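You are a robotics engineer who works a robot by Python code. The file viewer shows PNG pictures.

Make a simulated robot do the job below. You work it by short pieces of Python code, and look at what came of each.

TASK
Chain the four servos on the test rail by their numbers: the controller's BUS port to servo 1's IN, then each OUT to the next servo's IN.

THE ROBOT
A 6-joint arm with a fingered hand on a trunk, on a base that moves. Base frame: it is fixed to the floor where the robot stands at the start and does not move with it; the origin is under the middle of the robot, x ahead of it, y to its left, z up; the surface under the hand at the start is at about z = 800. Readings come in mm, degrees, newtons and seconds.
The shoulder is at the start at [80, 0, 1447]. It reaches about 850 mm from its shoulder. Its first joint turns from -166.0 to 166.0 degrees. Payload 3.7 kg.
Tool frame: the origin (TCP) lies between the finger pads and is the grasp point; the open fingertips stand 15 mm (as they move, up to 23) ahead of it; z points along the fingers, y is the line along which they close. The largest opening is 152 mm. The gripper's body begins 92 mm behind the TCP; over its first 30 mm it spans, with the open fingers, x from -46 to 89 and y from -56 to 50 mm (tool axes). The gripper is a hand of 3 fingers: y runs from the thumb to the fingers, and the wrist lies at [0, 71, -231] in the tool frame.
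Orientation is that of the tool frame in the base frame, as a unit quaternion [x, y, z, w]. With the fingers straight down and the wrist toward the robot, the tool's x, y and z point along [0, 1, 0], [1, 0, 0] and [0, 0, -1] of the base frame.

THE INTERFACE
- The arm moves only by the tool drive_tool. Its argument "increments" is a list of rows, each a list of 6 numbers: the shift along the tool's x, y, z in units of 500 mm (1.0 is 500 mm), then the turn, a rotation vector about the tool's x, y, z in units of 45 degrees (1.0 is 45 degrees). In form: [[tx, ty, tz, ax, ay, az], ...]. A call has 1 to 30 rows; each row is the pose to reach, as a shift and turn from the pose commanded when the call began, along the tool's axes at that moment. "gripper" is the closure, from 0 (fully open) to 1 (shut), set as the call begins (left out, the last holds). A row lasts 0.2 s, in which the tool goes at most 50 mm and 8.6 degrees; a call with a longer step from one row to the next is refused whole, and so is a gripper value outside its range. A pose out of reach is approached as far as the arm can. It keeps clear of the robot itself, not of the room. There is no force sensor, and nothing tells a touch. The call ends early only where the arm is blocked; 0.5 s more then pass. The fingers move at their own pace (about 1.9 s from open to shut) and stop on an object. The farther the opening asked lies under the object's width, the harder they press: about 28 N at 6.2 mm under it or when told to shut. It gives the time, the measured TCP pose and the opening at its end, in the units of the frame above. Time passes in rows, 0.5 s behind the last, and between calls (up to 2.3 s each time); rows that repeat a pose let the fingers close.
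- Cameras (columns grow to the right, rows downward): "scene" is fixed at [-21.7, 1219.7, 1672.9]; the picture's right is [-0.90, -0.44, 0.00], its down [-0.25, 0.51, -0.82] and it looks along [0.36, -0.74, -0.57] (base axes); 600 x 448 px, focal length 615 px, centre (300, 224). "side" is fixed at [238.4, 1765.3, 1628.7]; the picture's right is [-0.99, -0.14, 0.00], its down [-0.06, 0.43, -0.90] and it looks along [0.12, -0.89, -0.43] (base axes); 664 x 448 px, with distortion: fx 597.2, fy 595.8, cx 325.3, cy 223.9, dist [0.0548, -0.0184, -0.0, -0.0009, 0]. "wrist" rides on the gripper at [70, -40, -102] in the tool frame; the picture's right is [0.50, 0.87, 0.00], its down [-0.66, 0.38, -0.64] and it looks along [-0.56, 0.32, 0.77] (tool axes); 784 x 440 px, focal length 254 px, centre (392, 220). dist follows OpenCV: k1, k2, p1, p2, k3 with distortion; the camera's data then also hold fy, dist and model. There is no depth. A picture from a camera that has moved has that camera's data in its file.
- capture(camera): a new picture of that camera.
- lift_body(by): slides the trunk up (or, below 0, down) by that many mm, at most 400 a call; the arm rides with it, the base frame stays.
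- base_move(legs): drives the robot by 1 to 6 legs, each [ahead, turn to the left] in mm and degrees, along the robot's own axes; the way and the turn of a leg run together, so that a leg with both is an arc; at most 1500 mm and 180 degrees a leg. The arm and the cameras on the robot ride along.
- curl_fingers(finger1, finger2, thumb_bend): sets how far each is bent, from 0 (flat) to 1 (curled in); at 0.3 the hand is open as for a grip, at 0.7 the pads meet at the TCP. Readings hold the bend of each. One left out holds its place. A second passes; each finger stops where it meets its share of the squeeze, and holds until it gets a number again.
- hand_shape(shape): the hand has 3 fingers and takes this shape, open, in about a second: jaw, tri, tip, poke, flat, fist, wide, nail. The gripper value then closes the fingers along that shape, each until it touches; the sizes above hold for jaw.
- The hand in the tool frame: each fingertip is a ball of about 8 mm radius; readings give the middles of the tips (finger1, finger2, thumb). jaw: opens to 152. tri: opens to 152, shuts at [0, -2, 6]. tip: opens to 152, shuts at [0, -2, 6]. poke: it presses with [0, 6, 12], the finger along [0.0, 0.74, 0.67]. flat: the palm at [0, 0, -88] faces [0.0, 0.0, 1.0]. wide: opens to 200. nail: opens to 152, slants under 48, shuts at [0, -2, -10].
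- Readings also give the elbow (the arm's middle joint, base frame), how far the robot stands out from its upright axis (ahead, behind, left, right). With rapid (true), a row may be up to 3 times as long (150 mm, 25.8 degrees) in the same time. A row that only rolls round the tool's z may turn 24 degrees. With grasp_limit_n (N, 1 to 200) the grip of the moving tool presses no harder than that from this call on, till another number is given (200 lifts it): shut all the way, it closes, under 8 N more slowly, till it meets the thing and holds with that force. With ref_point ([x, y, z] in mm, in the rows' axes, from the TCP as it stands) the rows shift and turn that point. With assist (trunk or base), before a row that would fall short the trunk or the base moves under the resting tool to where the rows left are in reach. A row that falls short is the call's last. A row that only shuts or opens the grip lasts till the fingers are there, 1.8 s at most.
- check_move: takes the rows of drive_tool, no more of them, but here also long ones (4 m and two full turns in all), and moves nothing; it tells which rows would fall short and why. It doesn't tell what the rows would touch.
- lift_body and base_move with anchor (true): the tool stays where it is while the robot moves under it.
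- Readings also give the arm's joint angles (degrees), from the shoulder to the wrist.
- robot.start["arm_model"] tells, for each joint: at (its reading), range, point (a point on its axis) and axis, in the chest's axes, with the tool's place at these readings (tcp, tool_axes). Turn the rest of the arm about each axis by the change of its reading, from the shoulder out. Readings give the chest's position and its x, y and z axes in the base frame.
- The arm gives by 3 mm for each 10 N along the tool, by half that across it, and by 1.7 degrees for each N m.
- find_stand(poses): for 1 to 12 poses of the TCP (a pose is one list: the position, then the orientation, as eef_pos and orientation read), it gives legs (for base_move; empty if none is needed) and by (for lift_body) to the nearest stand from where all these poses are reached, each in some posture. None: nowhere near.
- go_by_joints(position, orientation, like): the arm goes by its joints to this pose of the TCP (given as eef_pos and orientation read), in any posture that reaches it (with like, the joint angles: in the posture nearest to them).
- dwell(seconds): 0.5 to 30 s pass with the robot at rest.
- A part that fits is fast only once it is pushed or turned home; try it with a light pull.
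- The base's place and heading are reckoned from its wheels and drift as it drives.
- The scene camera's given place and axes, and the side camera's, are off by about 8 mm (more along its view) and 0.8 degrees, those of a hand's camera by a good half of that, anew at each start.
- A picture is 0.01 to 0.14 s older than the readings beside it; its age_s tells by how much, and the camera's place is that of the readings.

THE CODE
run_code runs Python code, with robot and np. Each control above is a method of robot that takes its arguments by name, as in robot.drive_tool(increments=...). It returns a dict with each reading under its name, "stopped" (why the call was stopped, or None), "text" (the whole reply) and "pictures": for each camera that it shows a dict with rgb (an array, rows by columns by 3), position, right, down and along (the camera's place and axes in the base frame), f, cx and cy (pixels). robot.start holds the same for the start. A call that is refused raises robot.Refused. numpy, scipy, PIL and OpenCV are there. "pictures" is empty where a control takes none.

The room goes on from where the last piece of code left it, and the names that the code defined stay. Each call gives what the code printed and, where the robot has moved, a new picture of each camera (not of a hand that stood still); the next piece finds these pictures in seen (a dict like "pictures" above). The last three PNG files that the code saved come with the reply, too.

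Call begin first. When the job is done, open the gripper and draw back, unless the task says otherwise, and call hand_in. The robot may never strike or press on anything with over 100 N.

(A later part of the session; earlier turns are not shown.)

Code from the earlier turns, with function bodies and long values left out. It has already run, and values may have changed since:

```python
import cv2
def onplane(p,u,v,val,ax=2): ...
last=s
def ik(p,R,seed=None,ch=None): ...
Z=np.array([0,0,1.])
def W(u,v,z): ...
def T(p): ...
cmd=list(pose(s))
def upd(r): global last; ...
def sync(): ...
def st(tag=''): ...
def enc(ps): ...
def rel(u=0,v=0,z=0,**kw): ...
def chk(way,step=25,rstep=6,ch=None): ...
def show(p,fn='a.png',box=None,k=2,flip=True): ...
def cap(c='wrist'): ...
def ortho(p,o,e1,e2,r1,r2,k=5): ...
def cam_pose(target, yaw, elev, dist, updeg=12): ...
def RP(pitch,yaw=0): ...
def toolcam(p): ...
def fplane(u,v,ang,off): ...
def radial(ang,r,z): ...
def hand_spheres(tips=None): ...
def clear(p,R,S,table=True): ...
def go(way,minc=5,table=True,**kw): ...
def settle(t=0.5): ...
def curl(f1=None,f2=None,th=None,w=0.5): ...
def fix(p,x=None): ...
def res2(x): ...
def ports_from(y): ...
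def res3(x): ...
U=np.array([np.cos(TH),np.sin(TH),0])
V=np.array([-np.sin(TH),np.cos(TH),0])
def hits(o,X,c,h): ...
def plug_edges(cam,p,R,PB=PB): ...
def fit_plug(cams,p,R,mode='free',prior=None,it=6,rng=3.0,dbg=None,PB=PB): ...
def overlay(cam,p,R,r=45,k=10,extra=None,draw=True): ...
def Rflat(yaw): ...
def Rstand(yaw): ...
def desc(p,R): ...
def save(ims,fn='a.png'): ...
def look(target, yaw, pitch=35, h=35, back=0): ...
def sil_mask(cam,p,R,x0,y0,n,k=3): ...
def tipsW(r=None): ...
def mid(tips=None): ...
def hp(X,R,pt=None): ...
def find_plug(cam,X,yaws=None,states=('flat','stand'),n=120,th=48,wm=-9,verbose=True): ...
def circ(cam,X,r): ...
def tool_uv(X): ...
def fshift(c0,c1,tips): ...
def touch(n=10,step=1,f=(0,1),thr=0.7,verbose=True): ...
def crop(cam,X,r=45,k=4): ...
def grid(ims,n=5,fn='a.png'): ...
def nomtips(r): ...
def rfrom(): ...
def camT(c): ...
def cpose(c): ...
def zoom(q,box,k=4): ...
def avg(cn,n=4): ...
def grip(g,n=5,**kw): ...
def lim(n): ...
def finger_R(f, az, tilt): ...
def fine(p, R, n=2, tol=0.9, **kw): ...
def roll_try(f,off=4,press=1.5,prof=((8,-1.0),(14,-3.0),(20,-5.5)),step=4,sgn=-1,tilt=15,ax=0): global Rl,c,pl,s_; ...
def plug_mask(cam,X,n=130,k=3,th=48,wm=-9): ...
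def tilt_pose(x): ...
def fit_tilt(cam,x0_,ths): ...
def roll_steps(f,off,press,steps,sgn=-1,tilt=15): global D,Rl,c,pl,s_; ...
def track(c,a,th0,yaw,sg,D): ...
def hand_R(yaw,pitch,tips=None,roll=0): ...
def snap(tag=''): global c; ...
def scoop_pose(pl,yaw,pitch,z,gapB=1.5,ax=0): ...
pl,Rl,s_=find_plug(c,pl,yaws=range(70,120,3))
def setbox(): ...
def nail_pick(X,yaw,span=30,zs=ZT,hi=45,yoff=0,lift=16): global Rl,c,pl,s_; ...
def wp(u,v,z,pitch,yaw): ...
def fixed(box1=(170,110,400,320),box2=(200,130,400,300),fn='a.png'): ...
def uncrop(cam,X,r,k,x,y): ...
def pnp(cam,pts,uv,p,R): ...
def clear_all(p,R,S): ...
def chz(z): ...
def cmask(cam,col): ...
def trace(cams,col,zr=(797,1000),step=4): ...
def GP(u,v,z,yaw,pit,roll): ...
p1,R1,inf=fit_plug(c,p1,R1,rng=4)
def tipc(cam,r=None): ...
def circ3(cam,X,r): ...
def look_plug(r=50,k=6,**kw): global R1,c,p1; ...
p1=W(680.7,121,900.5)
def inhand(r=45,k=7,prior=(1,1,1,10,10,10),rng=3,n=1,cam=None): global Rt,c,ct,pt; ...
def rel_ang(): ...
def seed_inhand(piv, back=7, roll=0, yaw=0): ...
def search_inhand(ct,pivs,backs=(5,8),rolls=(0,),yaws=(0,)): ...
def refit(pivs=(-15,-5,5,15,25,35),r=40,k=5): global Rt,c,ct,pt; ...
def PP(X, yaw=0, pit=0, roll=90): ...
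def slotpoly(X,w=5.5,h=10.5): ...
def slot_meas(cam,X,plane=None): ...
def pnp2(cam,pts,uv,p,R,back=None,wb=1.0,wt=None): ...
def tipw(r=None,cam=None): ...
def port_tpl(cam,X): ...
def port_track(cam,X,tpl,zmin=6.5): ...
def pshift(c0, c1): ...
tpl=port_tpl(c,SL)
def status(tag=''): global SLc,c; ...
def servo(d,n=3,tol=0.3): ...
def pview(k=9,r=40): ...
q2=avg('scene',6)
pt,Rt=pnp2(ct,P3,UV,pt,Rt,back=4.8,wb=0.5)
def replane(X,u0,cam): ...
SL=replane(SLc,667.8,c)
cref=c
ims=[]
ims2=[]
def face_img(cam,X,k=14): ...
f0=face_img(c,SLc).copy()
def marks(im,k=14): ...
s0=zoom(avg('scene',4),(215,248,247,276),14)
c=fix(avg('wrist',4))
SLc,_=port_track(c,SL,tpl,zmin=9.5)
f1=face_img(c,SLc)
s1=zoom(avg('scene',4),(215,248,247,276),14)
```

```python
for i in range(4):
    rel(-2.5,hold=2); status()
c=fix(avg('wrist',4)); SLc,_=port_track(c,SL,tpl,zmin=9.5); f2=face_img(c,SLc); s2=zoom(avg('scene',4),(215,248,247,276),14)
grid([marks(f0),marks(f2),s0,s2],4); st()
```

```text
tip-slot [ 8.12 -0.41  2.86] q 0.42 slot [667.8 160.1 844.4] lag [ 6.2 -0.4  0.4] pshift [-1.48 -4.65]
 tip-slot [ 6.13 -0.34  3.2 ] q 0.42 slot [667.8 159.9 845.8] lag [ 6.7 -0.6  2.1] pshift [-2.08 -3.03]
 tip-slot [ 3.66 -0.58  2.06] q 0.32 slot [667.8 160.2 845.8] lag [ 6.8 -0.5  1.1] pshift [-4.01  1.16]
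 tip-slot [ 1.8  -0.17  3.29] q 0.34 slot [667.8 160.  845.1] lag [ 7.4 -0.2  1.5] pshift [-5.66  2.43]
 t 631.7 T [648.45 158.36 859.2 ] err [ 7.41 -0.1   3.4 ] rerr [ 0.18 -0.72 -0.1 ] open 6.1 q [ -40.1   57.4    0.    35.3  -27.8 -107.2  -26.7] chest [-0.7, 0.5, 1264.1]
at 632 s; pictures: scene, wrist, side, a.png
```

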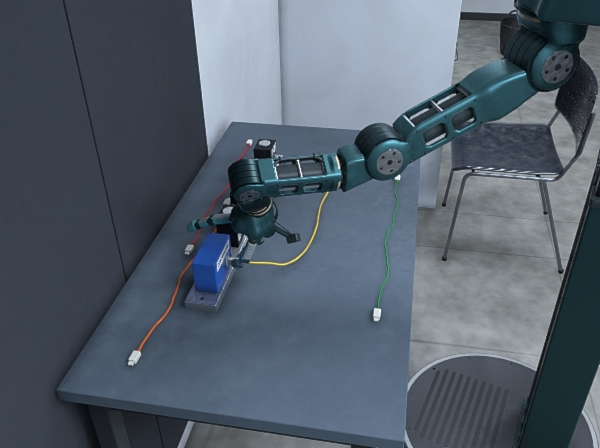

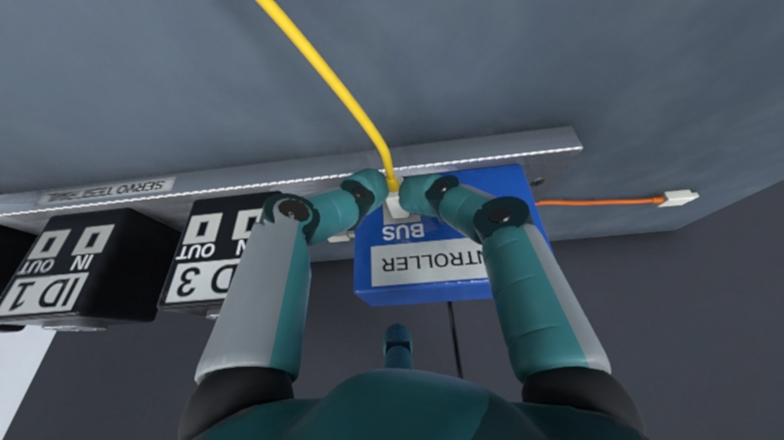

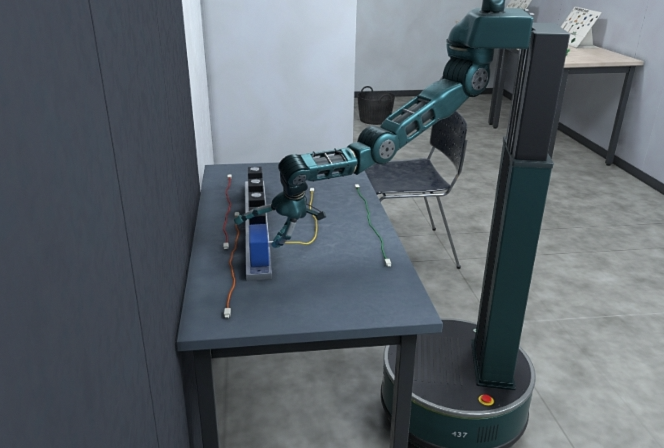

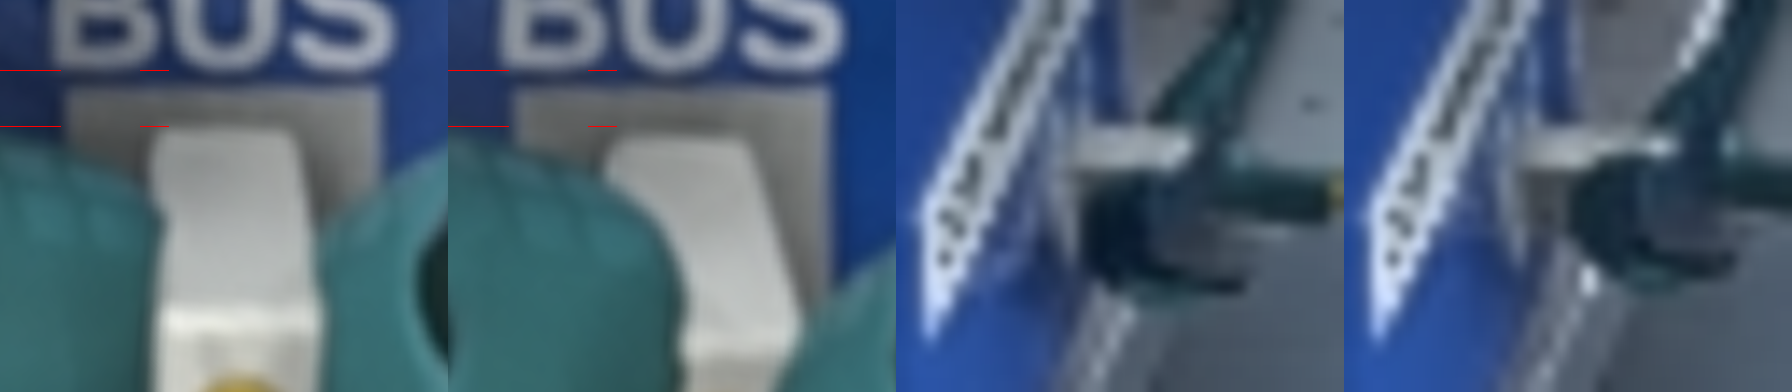

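```python
cmd[0]=cmd[0]+W(7.2,-0.3,2.0)
curl(0.58,None,0.58); lim(200); curl(0.58,None,0.58)
go([(cmd[0]+W(-15,0,14),cmd[1])],minc=3); settle(); st()
c=fix(avg('wrist',4)); SLc,q=port_track(c,SL,tpl,zmin=9.5); print(T(SLc),q); f3=face_img(c,SLc); s3=zoom(avg('scene',4),(215,248,247,276),14)
grid([marks(f0),marks(f3),s0,s3],4,'b.png')
pp,RR=SLc-12*U,Rstand(0)
p2,R2,inf=fit_plug(c,pp,RR,prior=(2,1,1,5,5,5)); print(desc(p2,R2),inf)
save([overlay(c,pp,RR,r=36,k=12),overlay(c,pp,RR,r=36,k=12,draw=False)])
```

```text
bend [0.65, 0.04, 0.6] tips [[16.3, 8.8, 6.0], [-97.7, 57.3, -12.0], [0.2, -25.2, 5.6]]
bend [0.57, 0.04, 0.57] tips [[27.7, 16.3, 6.0], [-97.7, 57.3, -12.0], [0.1, -32.8, 6.2]]
 t 636.7 T [633.85 157.03 870.2 ] err [ 0.62 -1.14 -1.6 ] rerr [ 0.15 -0.82 -0.22] open 41.6 q [ -40.5   52.6    0.    48.2  -29.1 -114.7  -30.4] chest [-1.0, 0.1, 1264.1]
[667.8  160.42 844.65] 0.26503095030784607
(array([654.2 , 159.52, 844.24]), array([ 3.55,  3.97, 91.88])) {'n': 37, 'rms': 0.28, 'sd': array([1.01, 0.69, 0.13, 0.55, 0.33, 0.77])}
at 637 s; pictures: scene, wrist, side, b.png, a.png
```

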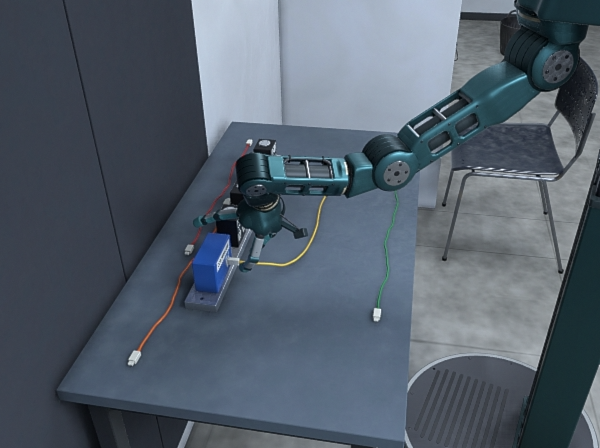

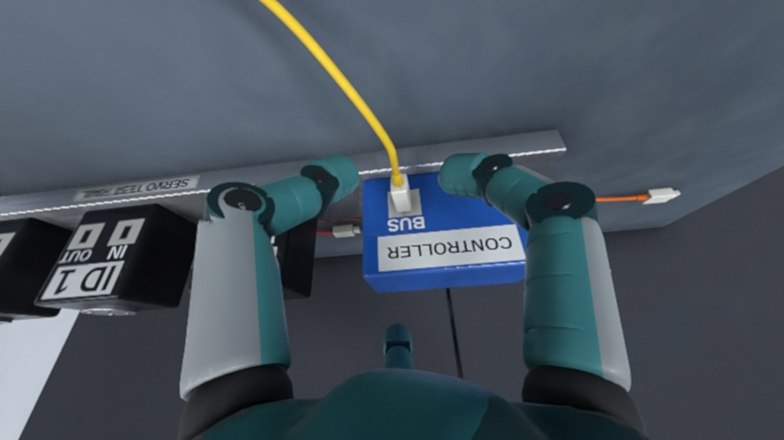

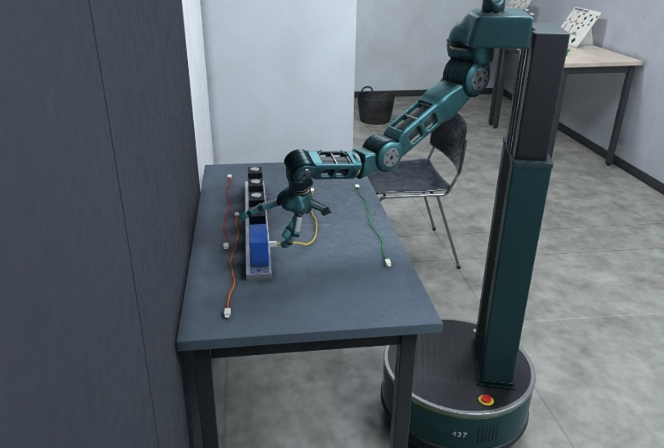

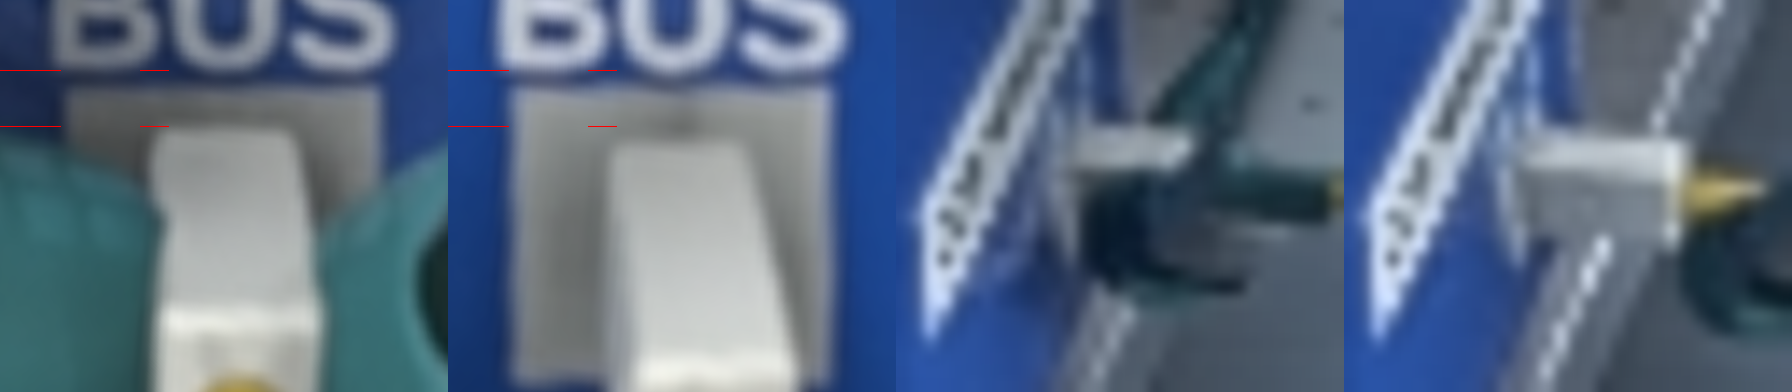

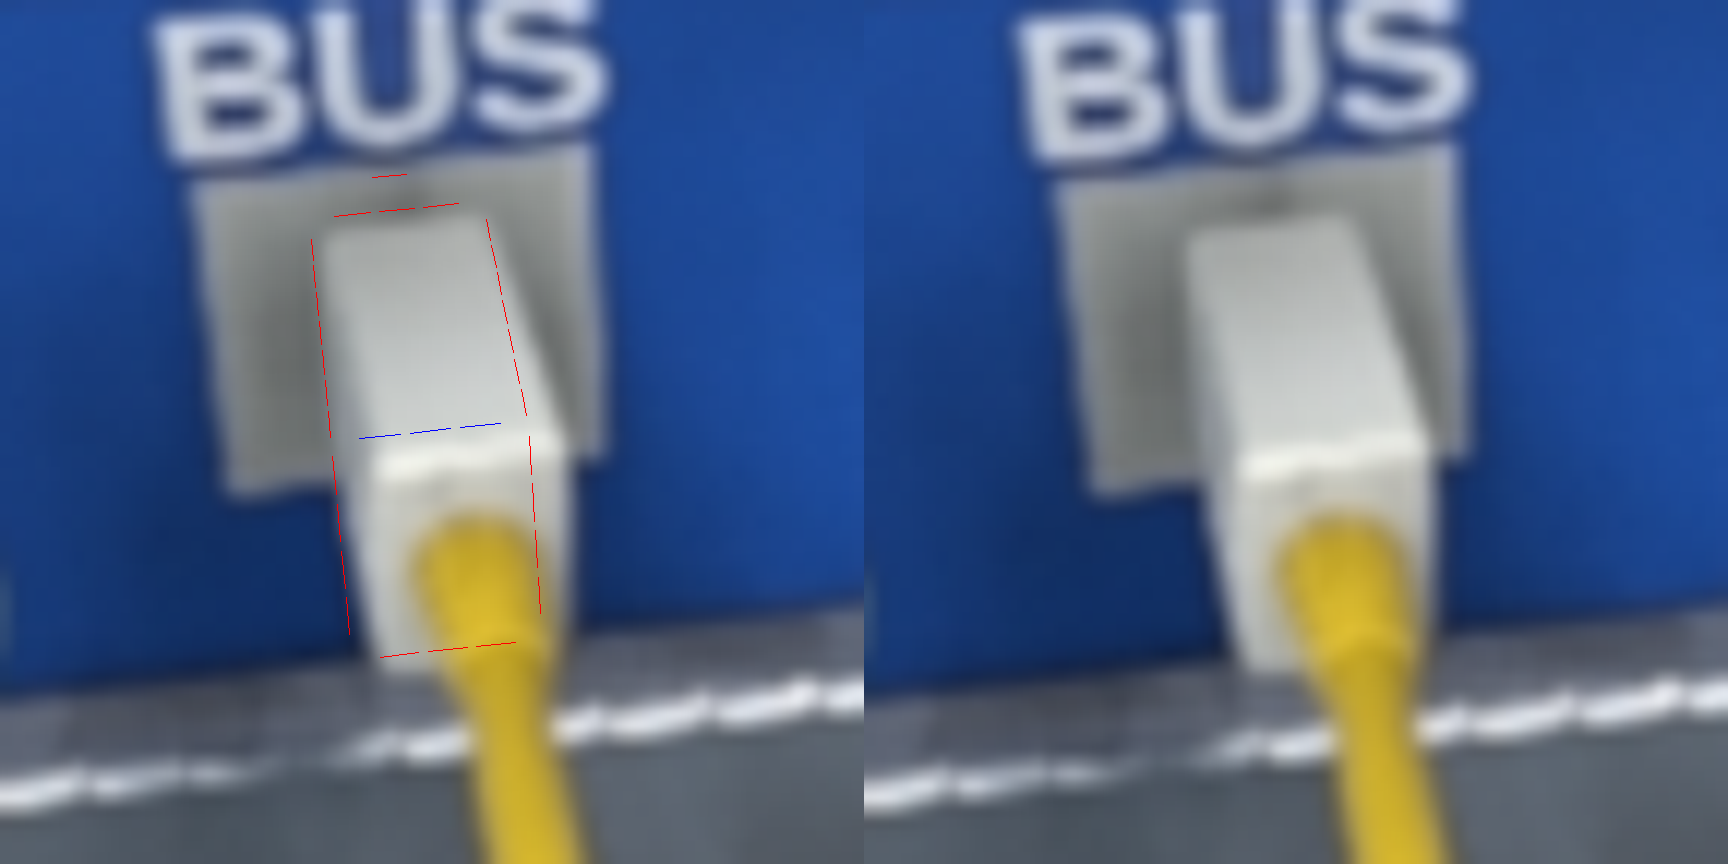

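```python
go([GP(620,157,885,10,28,0),GP(560,140,940,30,25,0)],minc=3)
q=cap('scene'); q2=cap('side')
save([zoom(q,(280,140,400,240),8),zoom(q2,(270,160,390,260),8)],'b.png')
go([GP(520,0,960,20,25,0)]); settle(); c=fix(cap()); show(c,'a.png',k=2); st()
```

```text
Traceback (most recent call last):
  File "code109", line 1, in <module>
    go([GP(620,157,885,10,28,0),GP(560,140,940,30,25,0)],minc=3)
    ~~^^^^^^^^^^^^^^^^^^^^^^^^^^^^^^^^^^^^^^^^^^^^^^^^^^^^^^^^^^
  File "code16", line 36, in go
    if worst>1: raise RuntimeError(f'unreachable {worst} {q}')
                ^^^^^^^^^^^^^^^^^^^^^^^^^^^^^^^^^^^^^^^^^^^^^^
RuntimeError: unreachable 25.225970479257786 [ -40.12   33.33    0.    100.24  -39.66 -115.    -83.1 ]
at 637 s; pictures: none, as the robot has not moved
```

```python
way=[GP(622,157,880,12,36,0),GP(570,140,920,40,42,0)]
chk(way); go(way,minc=3)
q=cap('scene'); q2=cap('side')
save([zoom(q,(280,140,400,240),8),zoom(q2,(270,160,390,260),8)],'b.png')
upd(robot.lift_body(by=85)); settle(); sync(); st()
```

```text
chk worst 0.0 margin 0.1 end [ -35.05   23.59    0.    111.1   -25.93 -103.33  -80.83]
 t 641.1 T [ 569.09  141.43 1011.5 ] err [0. 0. 0.] rerr [0. 0. 0.] open 41.6 q [ -35.6   22.7    0.   112.1  -26.5 -103.   -80. ] chest [-1.3, 0.6, 1346.8]
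at 641 s; pictures: scene, wrist, side, b.png
```

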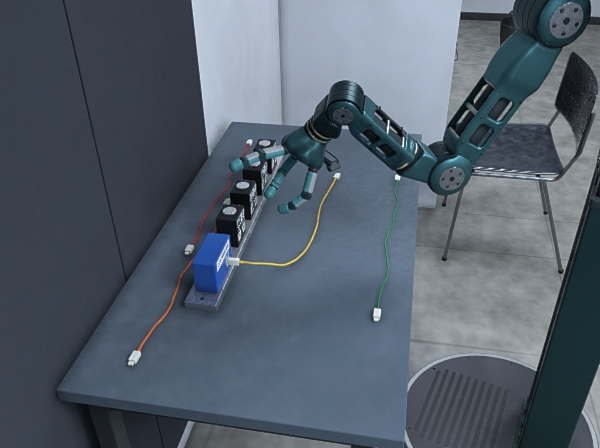

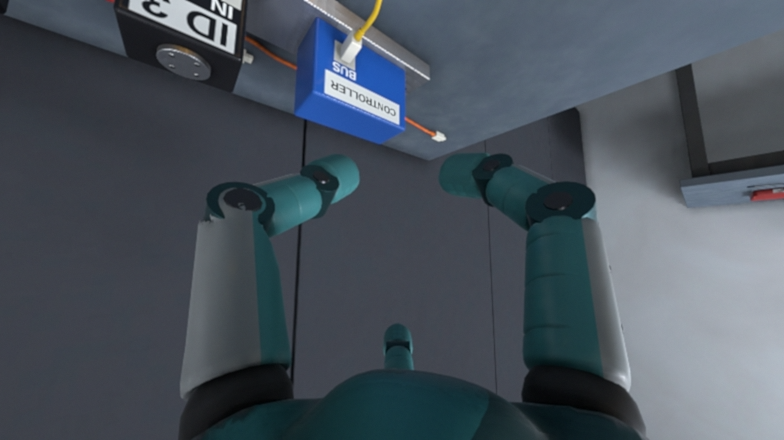

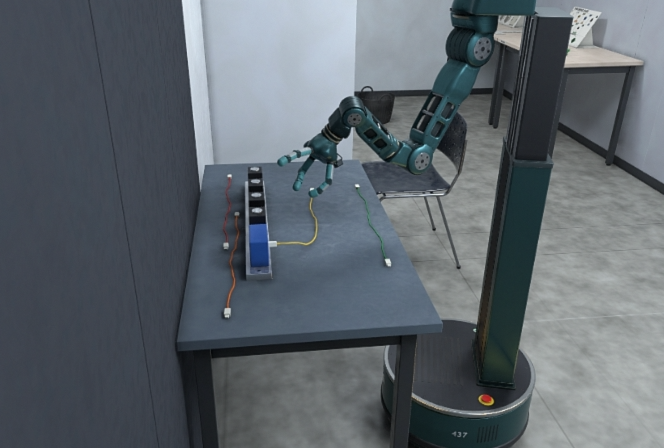

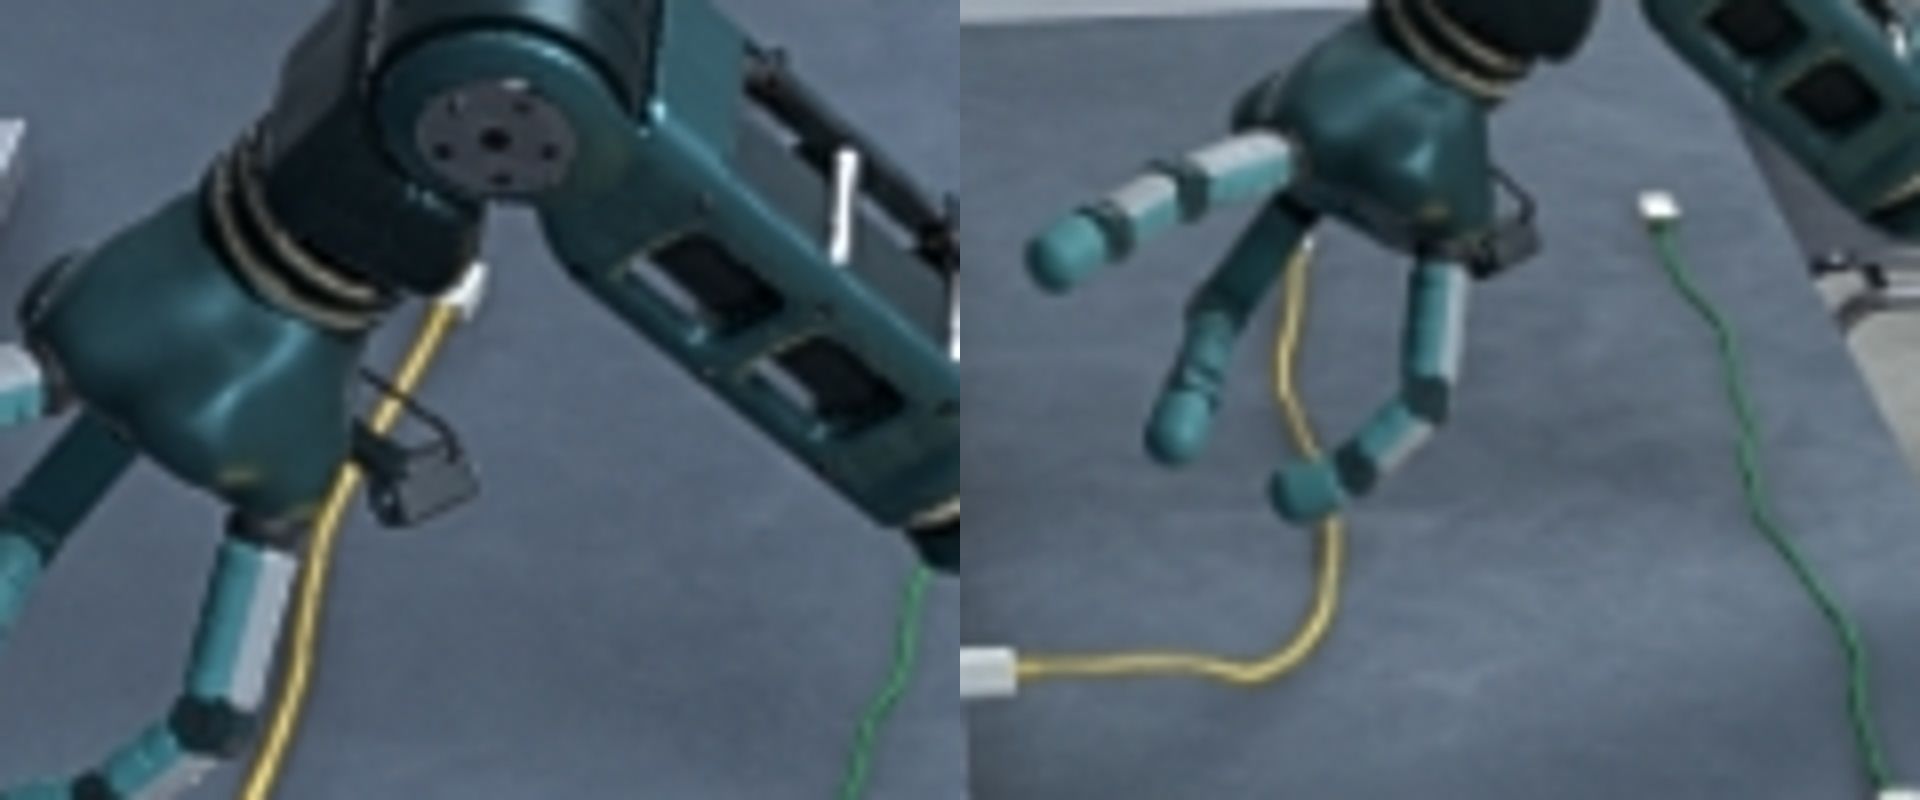

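```python
q=cap('scene'); X=onplane(q,337,176,804); print(T(X))
for z in (1350,1400,1450):
    print(z,[(lambda r:(round(r[1],1),r[0].round(0)))(ik(W(480,-270,zz),RP(pi,-92),seed=[-15,20,0,90,0,-100,30],ch=chz(z))) for zz,pi in ((900,0),(800,0),(810,25))])
upd(robot.hand_shape(shape='nail')); grip(0.8,7,grasp_limit_n=200)
```

```text
[ 477.34 -313.05  804.  ]
1350 [(10.2, array([  16.,   67.,    0.,    2.,    0., -112.,    0.])), (16.4, array([  16.,   53.,    0.,   14.,    0., -103.,    0.])), (0.0, array([   6.,   42.,    0.,   37.,  -13., -110.,   17.]))]
1400 [(0.9, array([  16.,   58.,    0.,   14.,    0., -111.,    0.])), (34.5, array([ 16.,  49.,   0.,  14.,   0., -95.,   0.])), (10.4, array([  6.,  48.,   0.,  14., -13., -91.,  20.]))]
1450 [(16.4, array([  16.,   53.,    0.,   14.,    0., -103.,    0.])), (55.4, array([ 16.,  45.,   0.,  14.,   0., -87.,   0.])), (32.3, array([  7.,  43.,   0.,  14., -13., -82.,  20.]))]
at 646 s; pictures: scene, wrist, side
```

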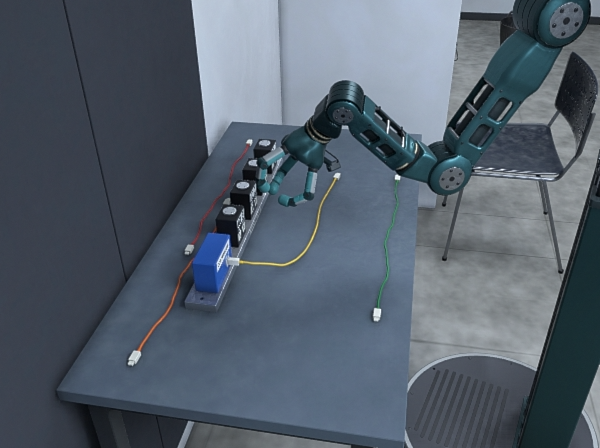

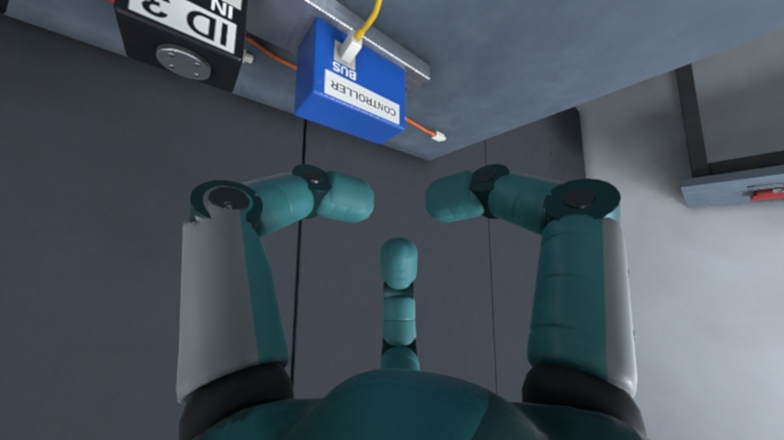

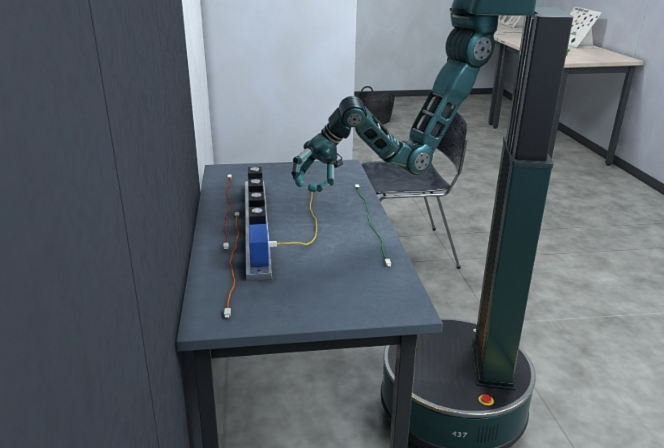

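```python
way=[(W(520,-50,960),RP(25,50)),(W(478,-300,880),RP(0,70)),(W(478,-305,850),RP(0,85))]
chk(way); go(way); settle(); st(); c=fix(cap()); show(c,'a.png',k=2)
pl,Rl,s_=find_plug(c,W(477,-305,804),yaws=np.arange(-120,-59,4)); print(desc(pl,Rl),s_)
p1,R1,inf=fit_plug(c,pl,Rl); print(desc(p1,R1),inf)
save([overlay(c,p1,R1,r=40,k=10),overlay(c,p1,R1,r=40,k=10,draw=False)],'b.png')
```

```text
chk worst 21.4 margin 0.0 end [  17.1    21.83    0.     83.47   -6.68  -65.24 -172.  ]
Traceback (most recent call last):
  File "code112", line 2, in <module>
    chk(way); go(way); settle(); st(); c=fix(cap()); show(c,'a.png',k=2)
              ~~^^^^^
  File "code16", line 36, in go
    if worst>1: raise RuntimeError(f'unreachable {worst} {q}')
                ^^^^^^^^^^^^^^^^^^^^^^^^^^^^^^^^^^^^^^^^^^^^^^
RuntimeError: unreachable 21.431415769293594 [  17.1    21.83    0.     83.47   -6.68  -65.24 -172.  ]
at 646 s; pictures: none, as the robot has not moved
```

```python
way=[(W(520,-50,960),RP(25,40)),(W(480,-300,880),RP(5,40)),(W(485,-305,845),RP(0,40))]
chk(way); go(way); settle(); st(); c=fix(cap()); show(c,'a.png',k=2)
pl,Rl,s_=find_plug(c,W(477,-305,804),yaws=np.arange(-120,-59,4)); print(desc(pl,Rl),s_)
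p1,R1,inf=fit_plug(c,pl,Rl); print(desc(p1,R1),inf)
save([overlay(c,p1,R1,r=40,k=10),overlay(c,p1,R1,r=40,k=10,draw=False)],'b.png')
```

```text
chk worst 0.0 margin 9.1 end [  12.9    27.29    0.     73.8   -31.27  -75.83 -127.58]
 t 651.3 T [ 485.14 -304.71  846.3 ] err [0.14 0.29 1.3 ] rerr [0.12 0.11 0.46] open 31.2 q [  12.8   27.1    0.    74.5  -31.1  -76.2 -128.2] chest [-1.3, 0.5, 1346.8]
flat [('flat', 0.93), ('stand', 0.81)] [ 491.99 -309.33  803.8 ] [-99.93   0.     0.  ] 40 0.29
(array([ 491.99, -309.33,  803.8 ]), array([-99.93,   0.  ,   0.  ])) flat
(array([ 492.89, -308.61,  801.78]), array([-99.4 ,  -0.89,   0.14])) {'n': 40, 'rms': 0.21, 'sd': array([0.27, 0.25, 0.63, 1.08, 1.3 , 0.54])}
at 651 s; pictures: scene, wrist, side, a.png, b.png
```

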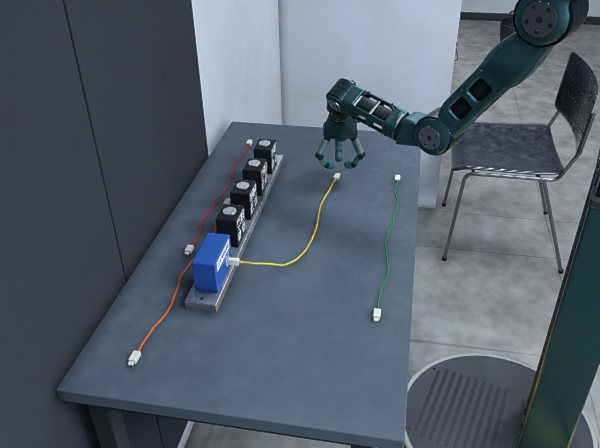

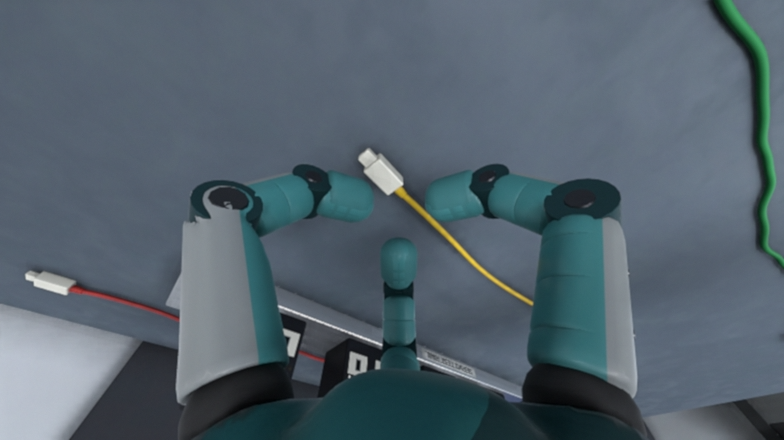

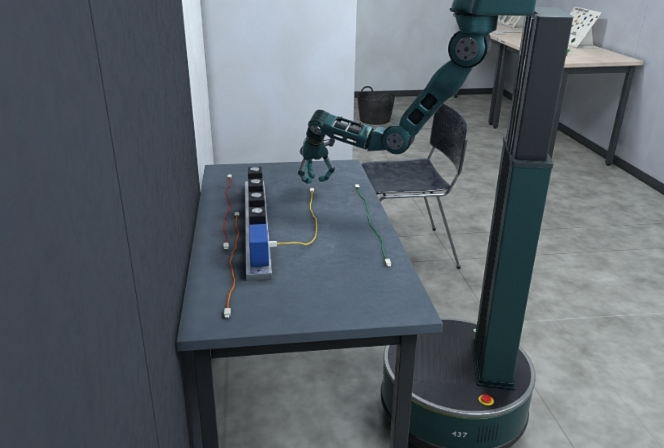

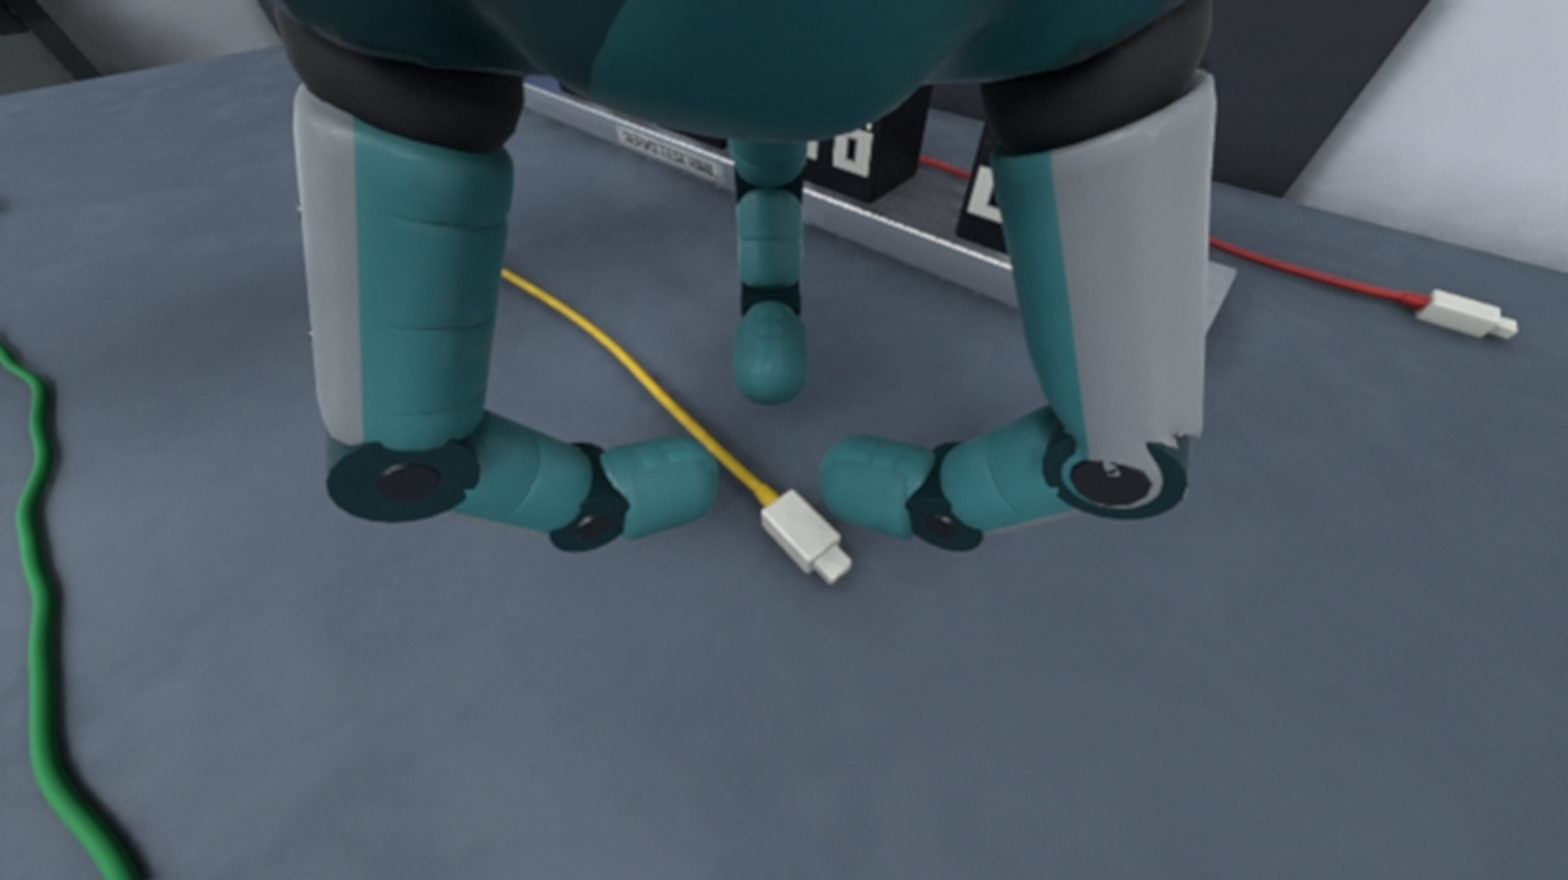

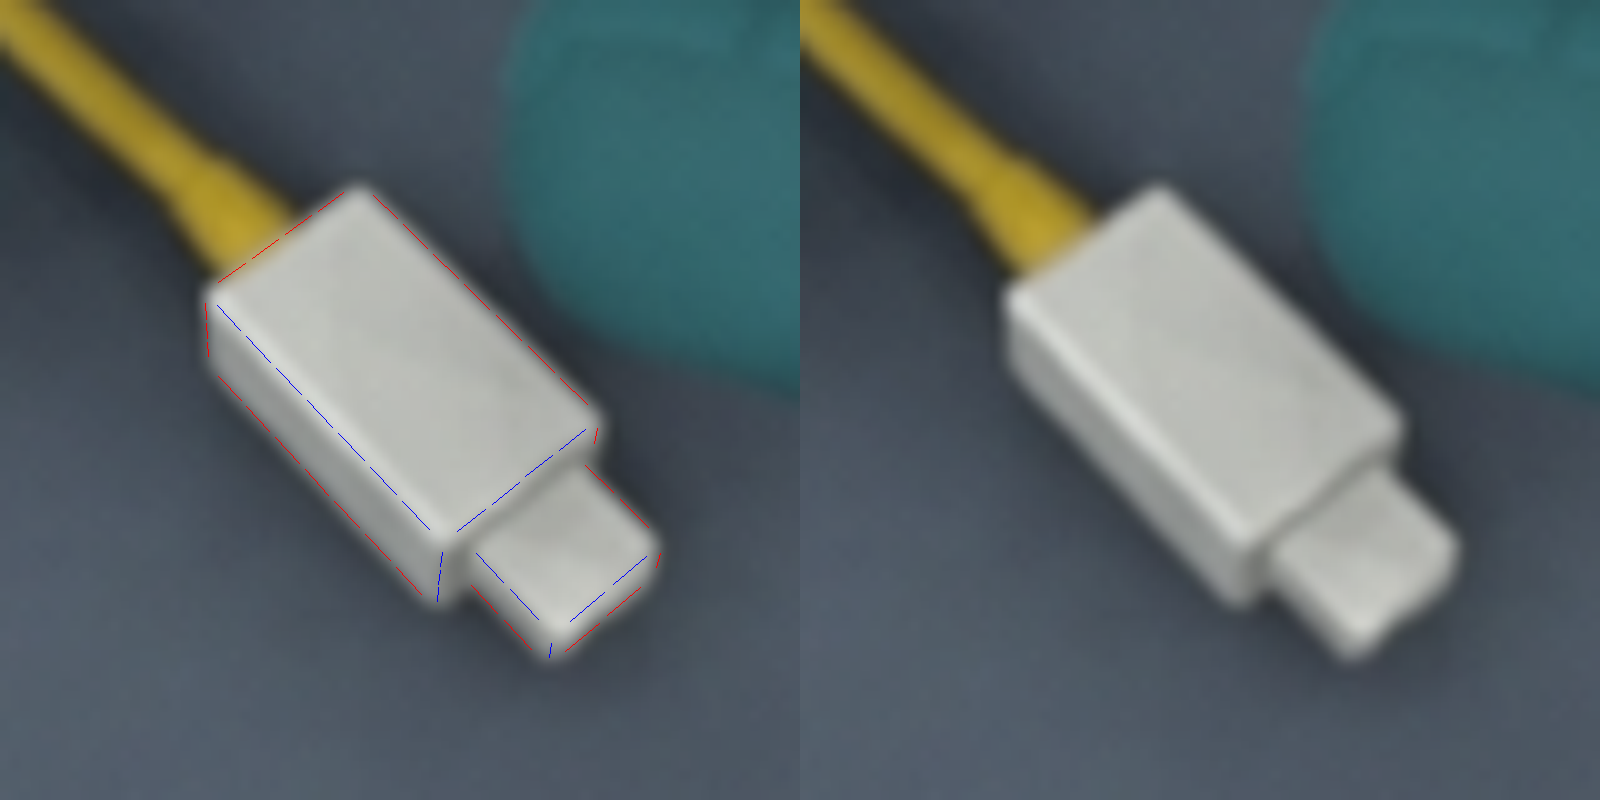

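```python
wt={0:radial(30,108,-8),1:radial(150,108,-8),2:radial(-90,108,-8)}
for z in (1350,1420,1470):
  for f,az,tilt in ((1,-9,15),(1,-9,8),(2,-9,15),(2,-35,15),(2,-50,15),(0,-9,15),(0,30,15)):
    R=finger_R(f,az,tilt); out=[]
    for X in (W(495,-309,830),W(515,-312,810)):
        q,e=ik(X-R@wt[f],R,seed=[12,30,0,70,-20,-80,-100 if f!=0 else 20],ch=chz(z)); out.append((round(e,1),q.round(0)))
    print(z,f,az,tilt,out)
```

```text
1350 1 -9 15 [(0.0, array([  13.,   32.,    0.,   63.,  -48., -110.,  -95.])), (0.0, array([  12.,   37.,    0.,   48.,  -45., -104.,  -88.]))]
1350 1 -9 8 [(0.0, array([  14.,   26.,    0.,   71.,  -45., -107.,  -93.])), (0.0, array([  13.,   31.,    0.,   60.,  -43., -102.,  -87.]))]
1350 2 -9 15 [(121.1, array([  12.,   17.,    0.,   89.,  -15.,  -77., -172.])), (114.0, array([  11.,   20.,    0.,   78.,  -16.,  -72., -172.]))]
1350 2 -35 15 [(23.6, array([  16.,   17.,    0.,   92.,   -5.,  -85., -172.])), (18.6, array([  16.,   20.,    0.,   84.,   -5.,  -79., -172.]))]
1350 2 -50 15 [(0.0, array([  15.,   18.,    0.,   91.,   -8.,  -86., -161.])), (0.0, array([  14.,   21.,    0.,   82.,   -9.,  -80., -159.]))]
1350 0 -9 15 [(2.6, array([  26.,   61.,    0.,    2.,   12., -111.,   32.])), (11.3, array([  24.,   55.,    0.,   14.,   14., -113.,   34.]))]
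1350 0 30 15 [(13.9, array([  23.,   57.,    0.,   14.,  -17., -113.,   -5.])), (29.9, array([  22.,   56.,    0.,   14.,  -16., -109.,   -3.]))]
1420 1 -9 15 [(0.0, array([ 13.,  36.,   0.,  39., -44., -97., -81.])), (8.4, array([ 12.,  47.,   0.,  14., -44., -85., -69.]))]
1420 1 -9 8 [(0.0, array([ 14.,  29.,   0.,  52., -42., -95., -82.])), (0.0, array([ 13.,  38.,   0.,  30., -42., -86., -72.]))]
1420 2 -9 15 [(108.6, array([  11.,   17.,    0.,   70.,  -20.,  -61., -172.])), (86.5, array([  13.,   49.,    0.,    2.,  -24.,  -33., -172.]))]
1420 2 -35 15 [(19.4, array([  16.,   16.,    0.,   79.,   -6.,  -70., -172.])), (14.6, array([  16.,   20.,    0.,   68.,   -5.,  -64., -172.]))]
1420 2 -50 15 [(0.0, array([  15.,   17.,    0.,   77.,   -9.,  -71., -159.])), (0.0, array([  14.,   21.,    0.,   67.,  -10.,  -65., -157.]))]
1420 0 -9 15 [(18.9, array([  26.,   50.,    0.,   14.,   12., -107.,   31.])), (35.4, array([  24.,   49.,    0.,   14.,   13., -102.,   31.]))]
1420 0 30 15 [(36.7, array([  23.,   51.,    0.,   14.,  -16., -103.,   -3.])), (53.7, array([ 22.,  50.,   0.,  14., -16., -98.,  -2.]))]
1470 1 -9 15 [(11.3, array([ 13.,  43.,   0.,  14., -44., -81., -67.])), (29.9, array([ 13.,  42.,   0.,  14., -44., -77., -65.]))]
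1470 1 -9 8 [(0.0, array([ 14.,  39.,   0.,  20., -43., -79., -67.])), (18.6, array([ 14.,  41.,   0.,  14., -44., -72., -62.]))]
1470 2 -9 15 [(82.2, array([  14.,   45.,    0.,    2.,  -25.,  -28., -172.])), (69.5, array([  14.,   44.,    0.,    2.,  -26.,  -22., -172.]))]
1470 2 -35 15 [(16.2, array([  16.,   18.,    0.,   65.,   -6.,  -58., -172.])), (11.3, array([  16.,   23.,    0.,   52.,   -6.,  -50., -172.]))]
1470 2 -50 15 [(0.0, array([  15.,   19.,    0.,   64.,  -10.,  -60., -157.])), (0.0, array([  14.,   25.,    0.,   50.,  -11.,  -51., -154.]))]
1470 0 -9 15 [(38.2, array([ 26.,  46.,   0.,  14.,  12., -99.,  29.])), (55.4, array([ 24.,  45.,   0.,  14.,  12., -94.,  30.]))]
1470 0 30 15 [(55.9, array([ 23.,  47.,   0.,  14., -16., -95.,  -2.])), (73.7, array([ 22.,  46.,   0.,  14., -15., -91.,  -1.]))]
at 651 s; pictures: none, as the robot has not moved
```

```python
rel(z=25); upd(robot.hand_shape(shape='wide')); settle(); print(last['fingertips'])
Rg=finger_R(1,-9.5,15); tf=np.array(last['fingertips'][1])
way=[hp(W(500,-310,850),finger_R(1,-9.5,8),tf),hp(W(500,-310,830),Rg,tf)]
chk(way); go(way,table=False); settle()
c=fix(cap()); pl,Rl,s_=find_plug(c,pl,yaws=np.arange(-9,10,3)-99.5,n=100); ims=[crop(c,pl,r=45,k=6)]
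print(roll_try(1,sgn=1)); ims.append(crop(c,pl,r=45,k=6)); save(ims); st()
```

```text
[[94.2, 54.0, -8.8], [-93.8, 54.2, -8.9], [0.6, -108.9, -11.3]]
chk worst 0.0 margin 4.4 end [  12.77   32.91    0.     61.16  -47.48 -110.36  -94.43]
flat [('flat', 0.92), ('stand', 0.92)] [ 493.   -308.46  803.8 ] [-100.27    0.      0.  ] 38 0.2
flat [('flat', 0.91), ('stand', 0.89)] [ 493.84 -309.16  803.8 ] [-101.06    0.      0.  ] 38 0.2
flat
 t 662.0 T [ 420.47 -294.28  846.6 ] err [4.18 0.09 0.39] rerr [0.36 0.17 0.44] open 200.0 q [  11.6   38.6    0.    49.9  -45.7 -107.8  -89.3] chest [-1.2, 0.6, 1346.8]
at 662 s; pictures: scene, wrist, side, a.png
```

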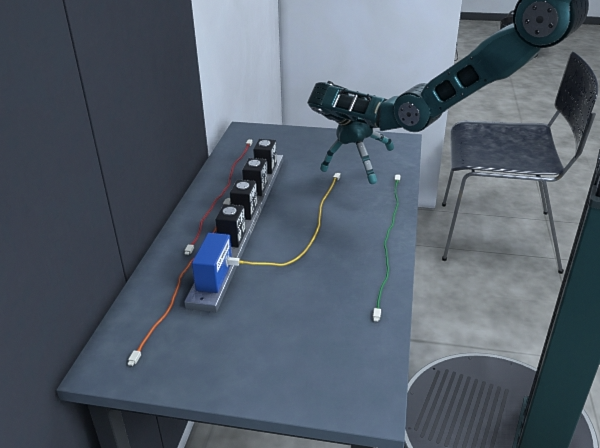

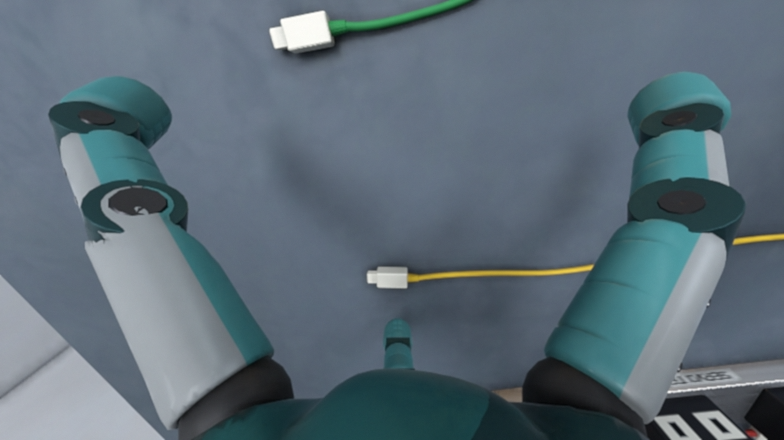

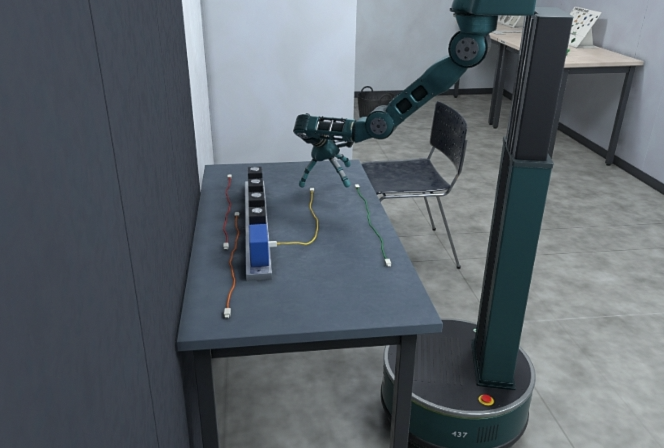

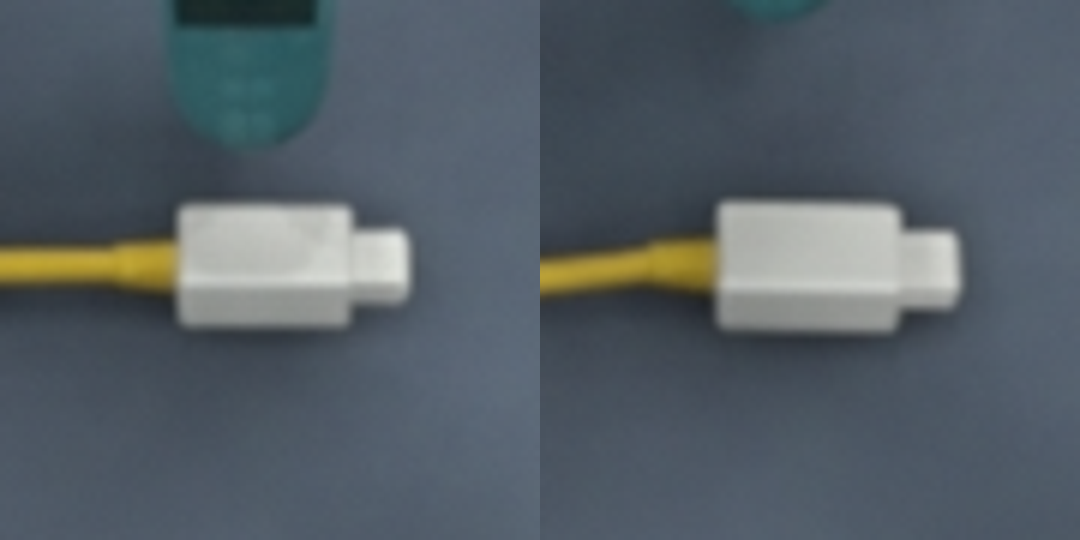

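```python
roll_steps(1,3,2.0,[(3,0),(3,-0.3),(2.5,-0.6),(2.5,-0.8),(2.5,-0.9),(2.5,-1.0),(2.5,-1.0),(2.5,-0.8),(2.5,-0.5),(2.5,0)],sgn=1); st(); print(T(tipsW()[1]))
```

```text
stand [('stand', 0.93), ('flat', 0.93)] [ 491.04 -310.19  805.8 ] [-101.68    0.     90.  ] 30 0.22
tip-plug 4.5 11.7 [ 491.36 -309.74  803.67] [-99.95   0.69  -4.11] 30 0.1
tip-plug 2.7 11.0 [ 495.77 -310.41  804.85] [-99.17   1.08  -6.84] 31 0.19
tip-plug 3.2 10.6 [ 497.43 -310.36  804.27] [-99.04   0.51  -5.96] 30 0.12
tip-plug 5.8 10.5 [ 497.58 -310.19  804.18] [-98.87   0.88  -5.8 ] 30 0.13
tip-plug 8.3 9.8 [ 498.78 -309.79  806.78] [-98.78   0.98 -15.77] 31 0.11
tip-plug 8.1 6.2 [ 502.1  -311.7   808.08] [-97.41  -0.36 -44.61] 24 0.09
tip-plug 12.6 3.7 [ 502.46 -310.27  809.79] [-99.18   1.21 -45.12] 23 0.12
tip-plug 11.0 -2.5 [ 503.8  -311.58  811.3 ] [-100.13    1.26  -84.43] 17 0.08
tip-plug 18.1 2.5 [ 498.98 -311.17  807.61] [-99.69   0.07 -84.93] 34 0.08
tip-plug 21.1 1.9 [ 499.51 -311.    808.28] [-98.38  -1.38 -85.21] 36 0.09
 t 672.8 T [ 412.59 -294.99  830.4 ] err [ 2.76 -0.38  0.48] rerr [0.3  0.03 0.41] open 199.4 q [  12.2   38.4    0.    46.8  -44.9 -105.7  -86.5] chest [0.0, -0.3, 1346.8]
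[ 517.39 -315.12  810.85]
at 673 s; pictures: scene, wrist, side, a.png
```

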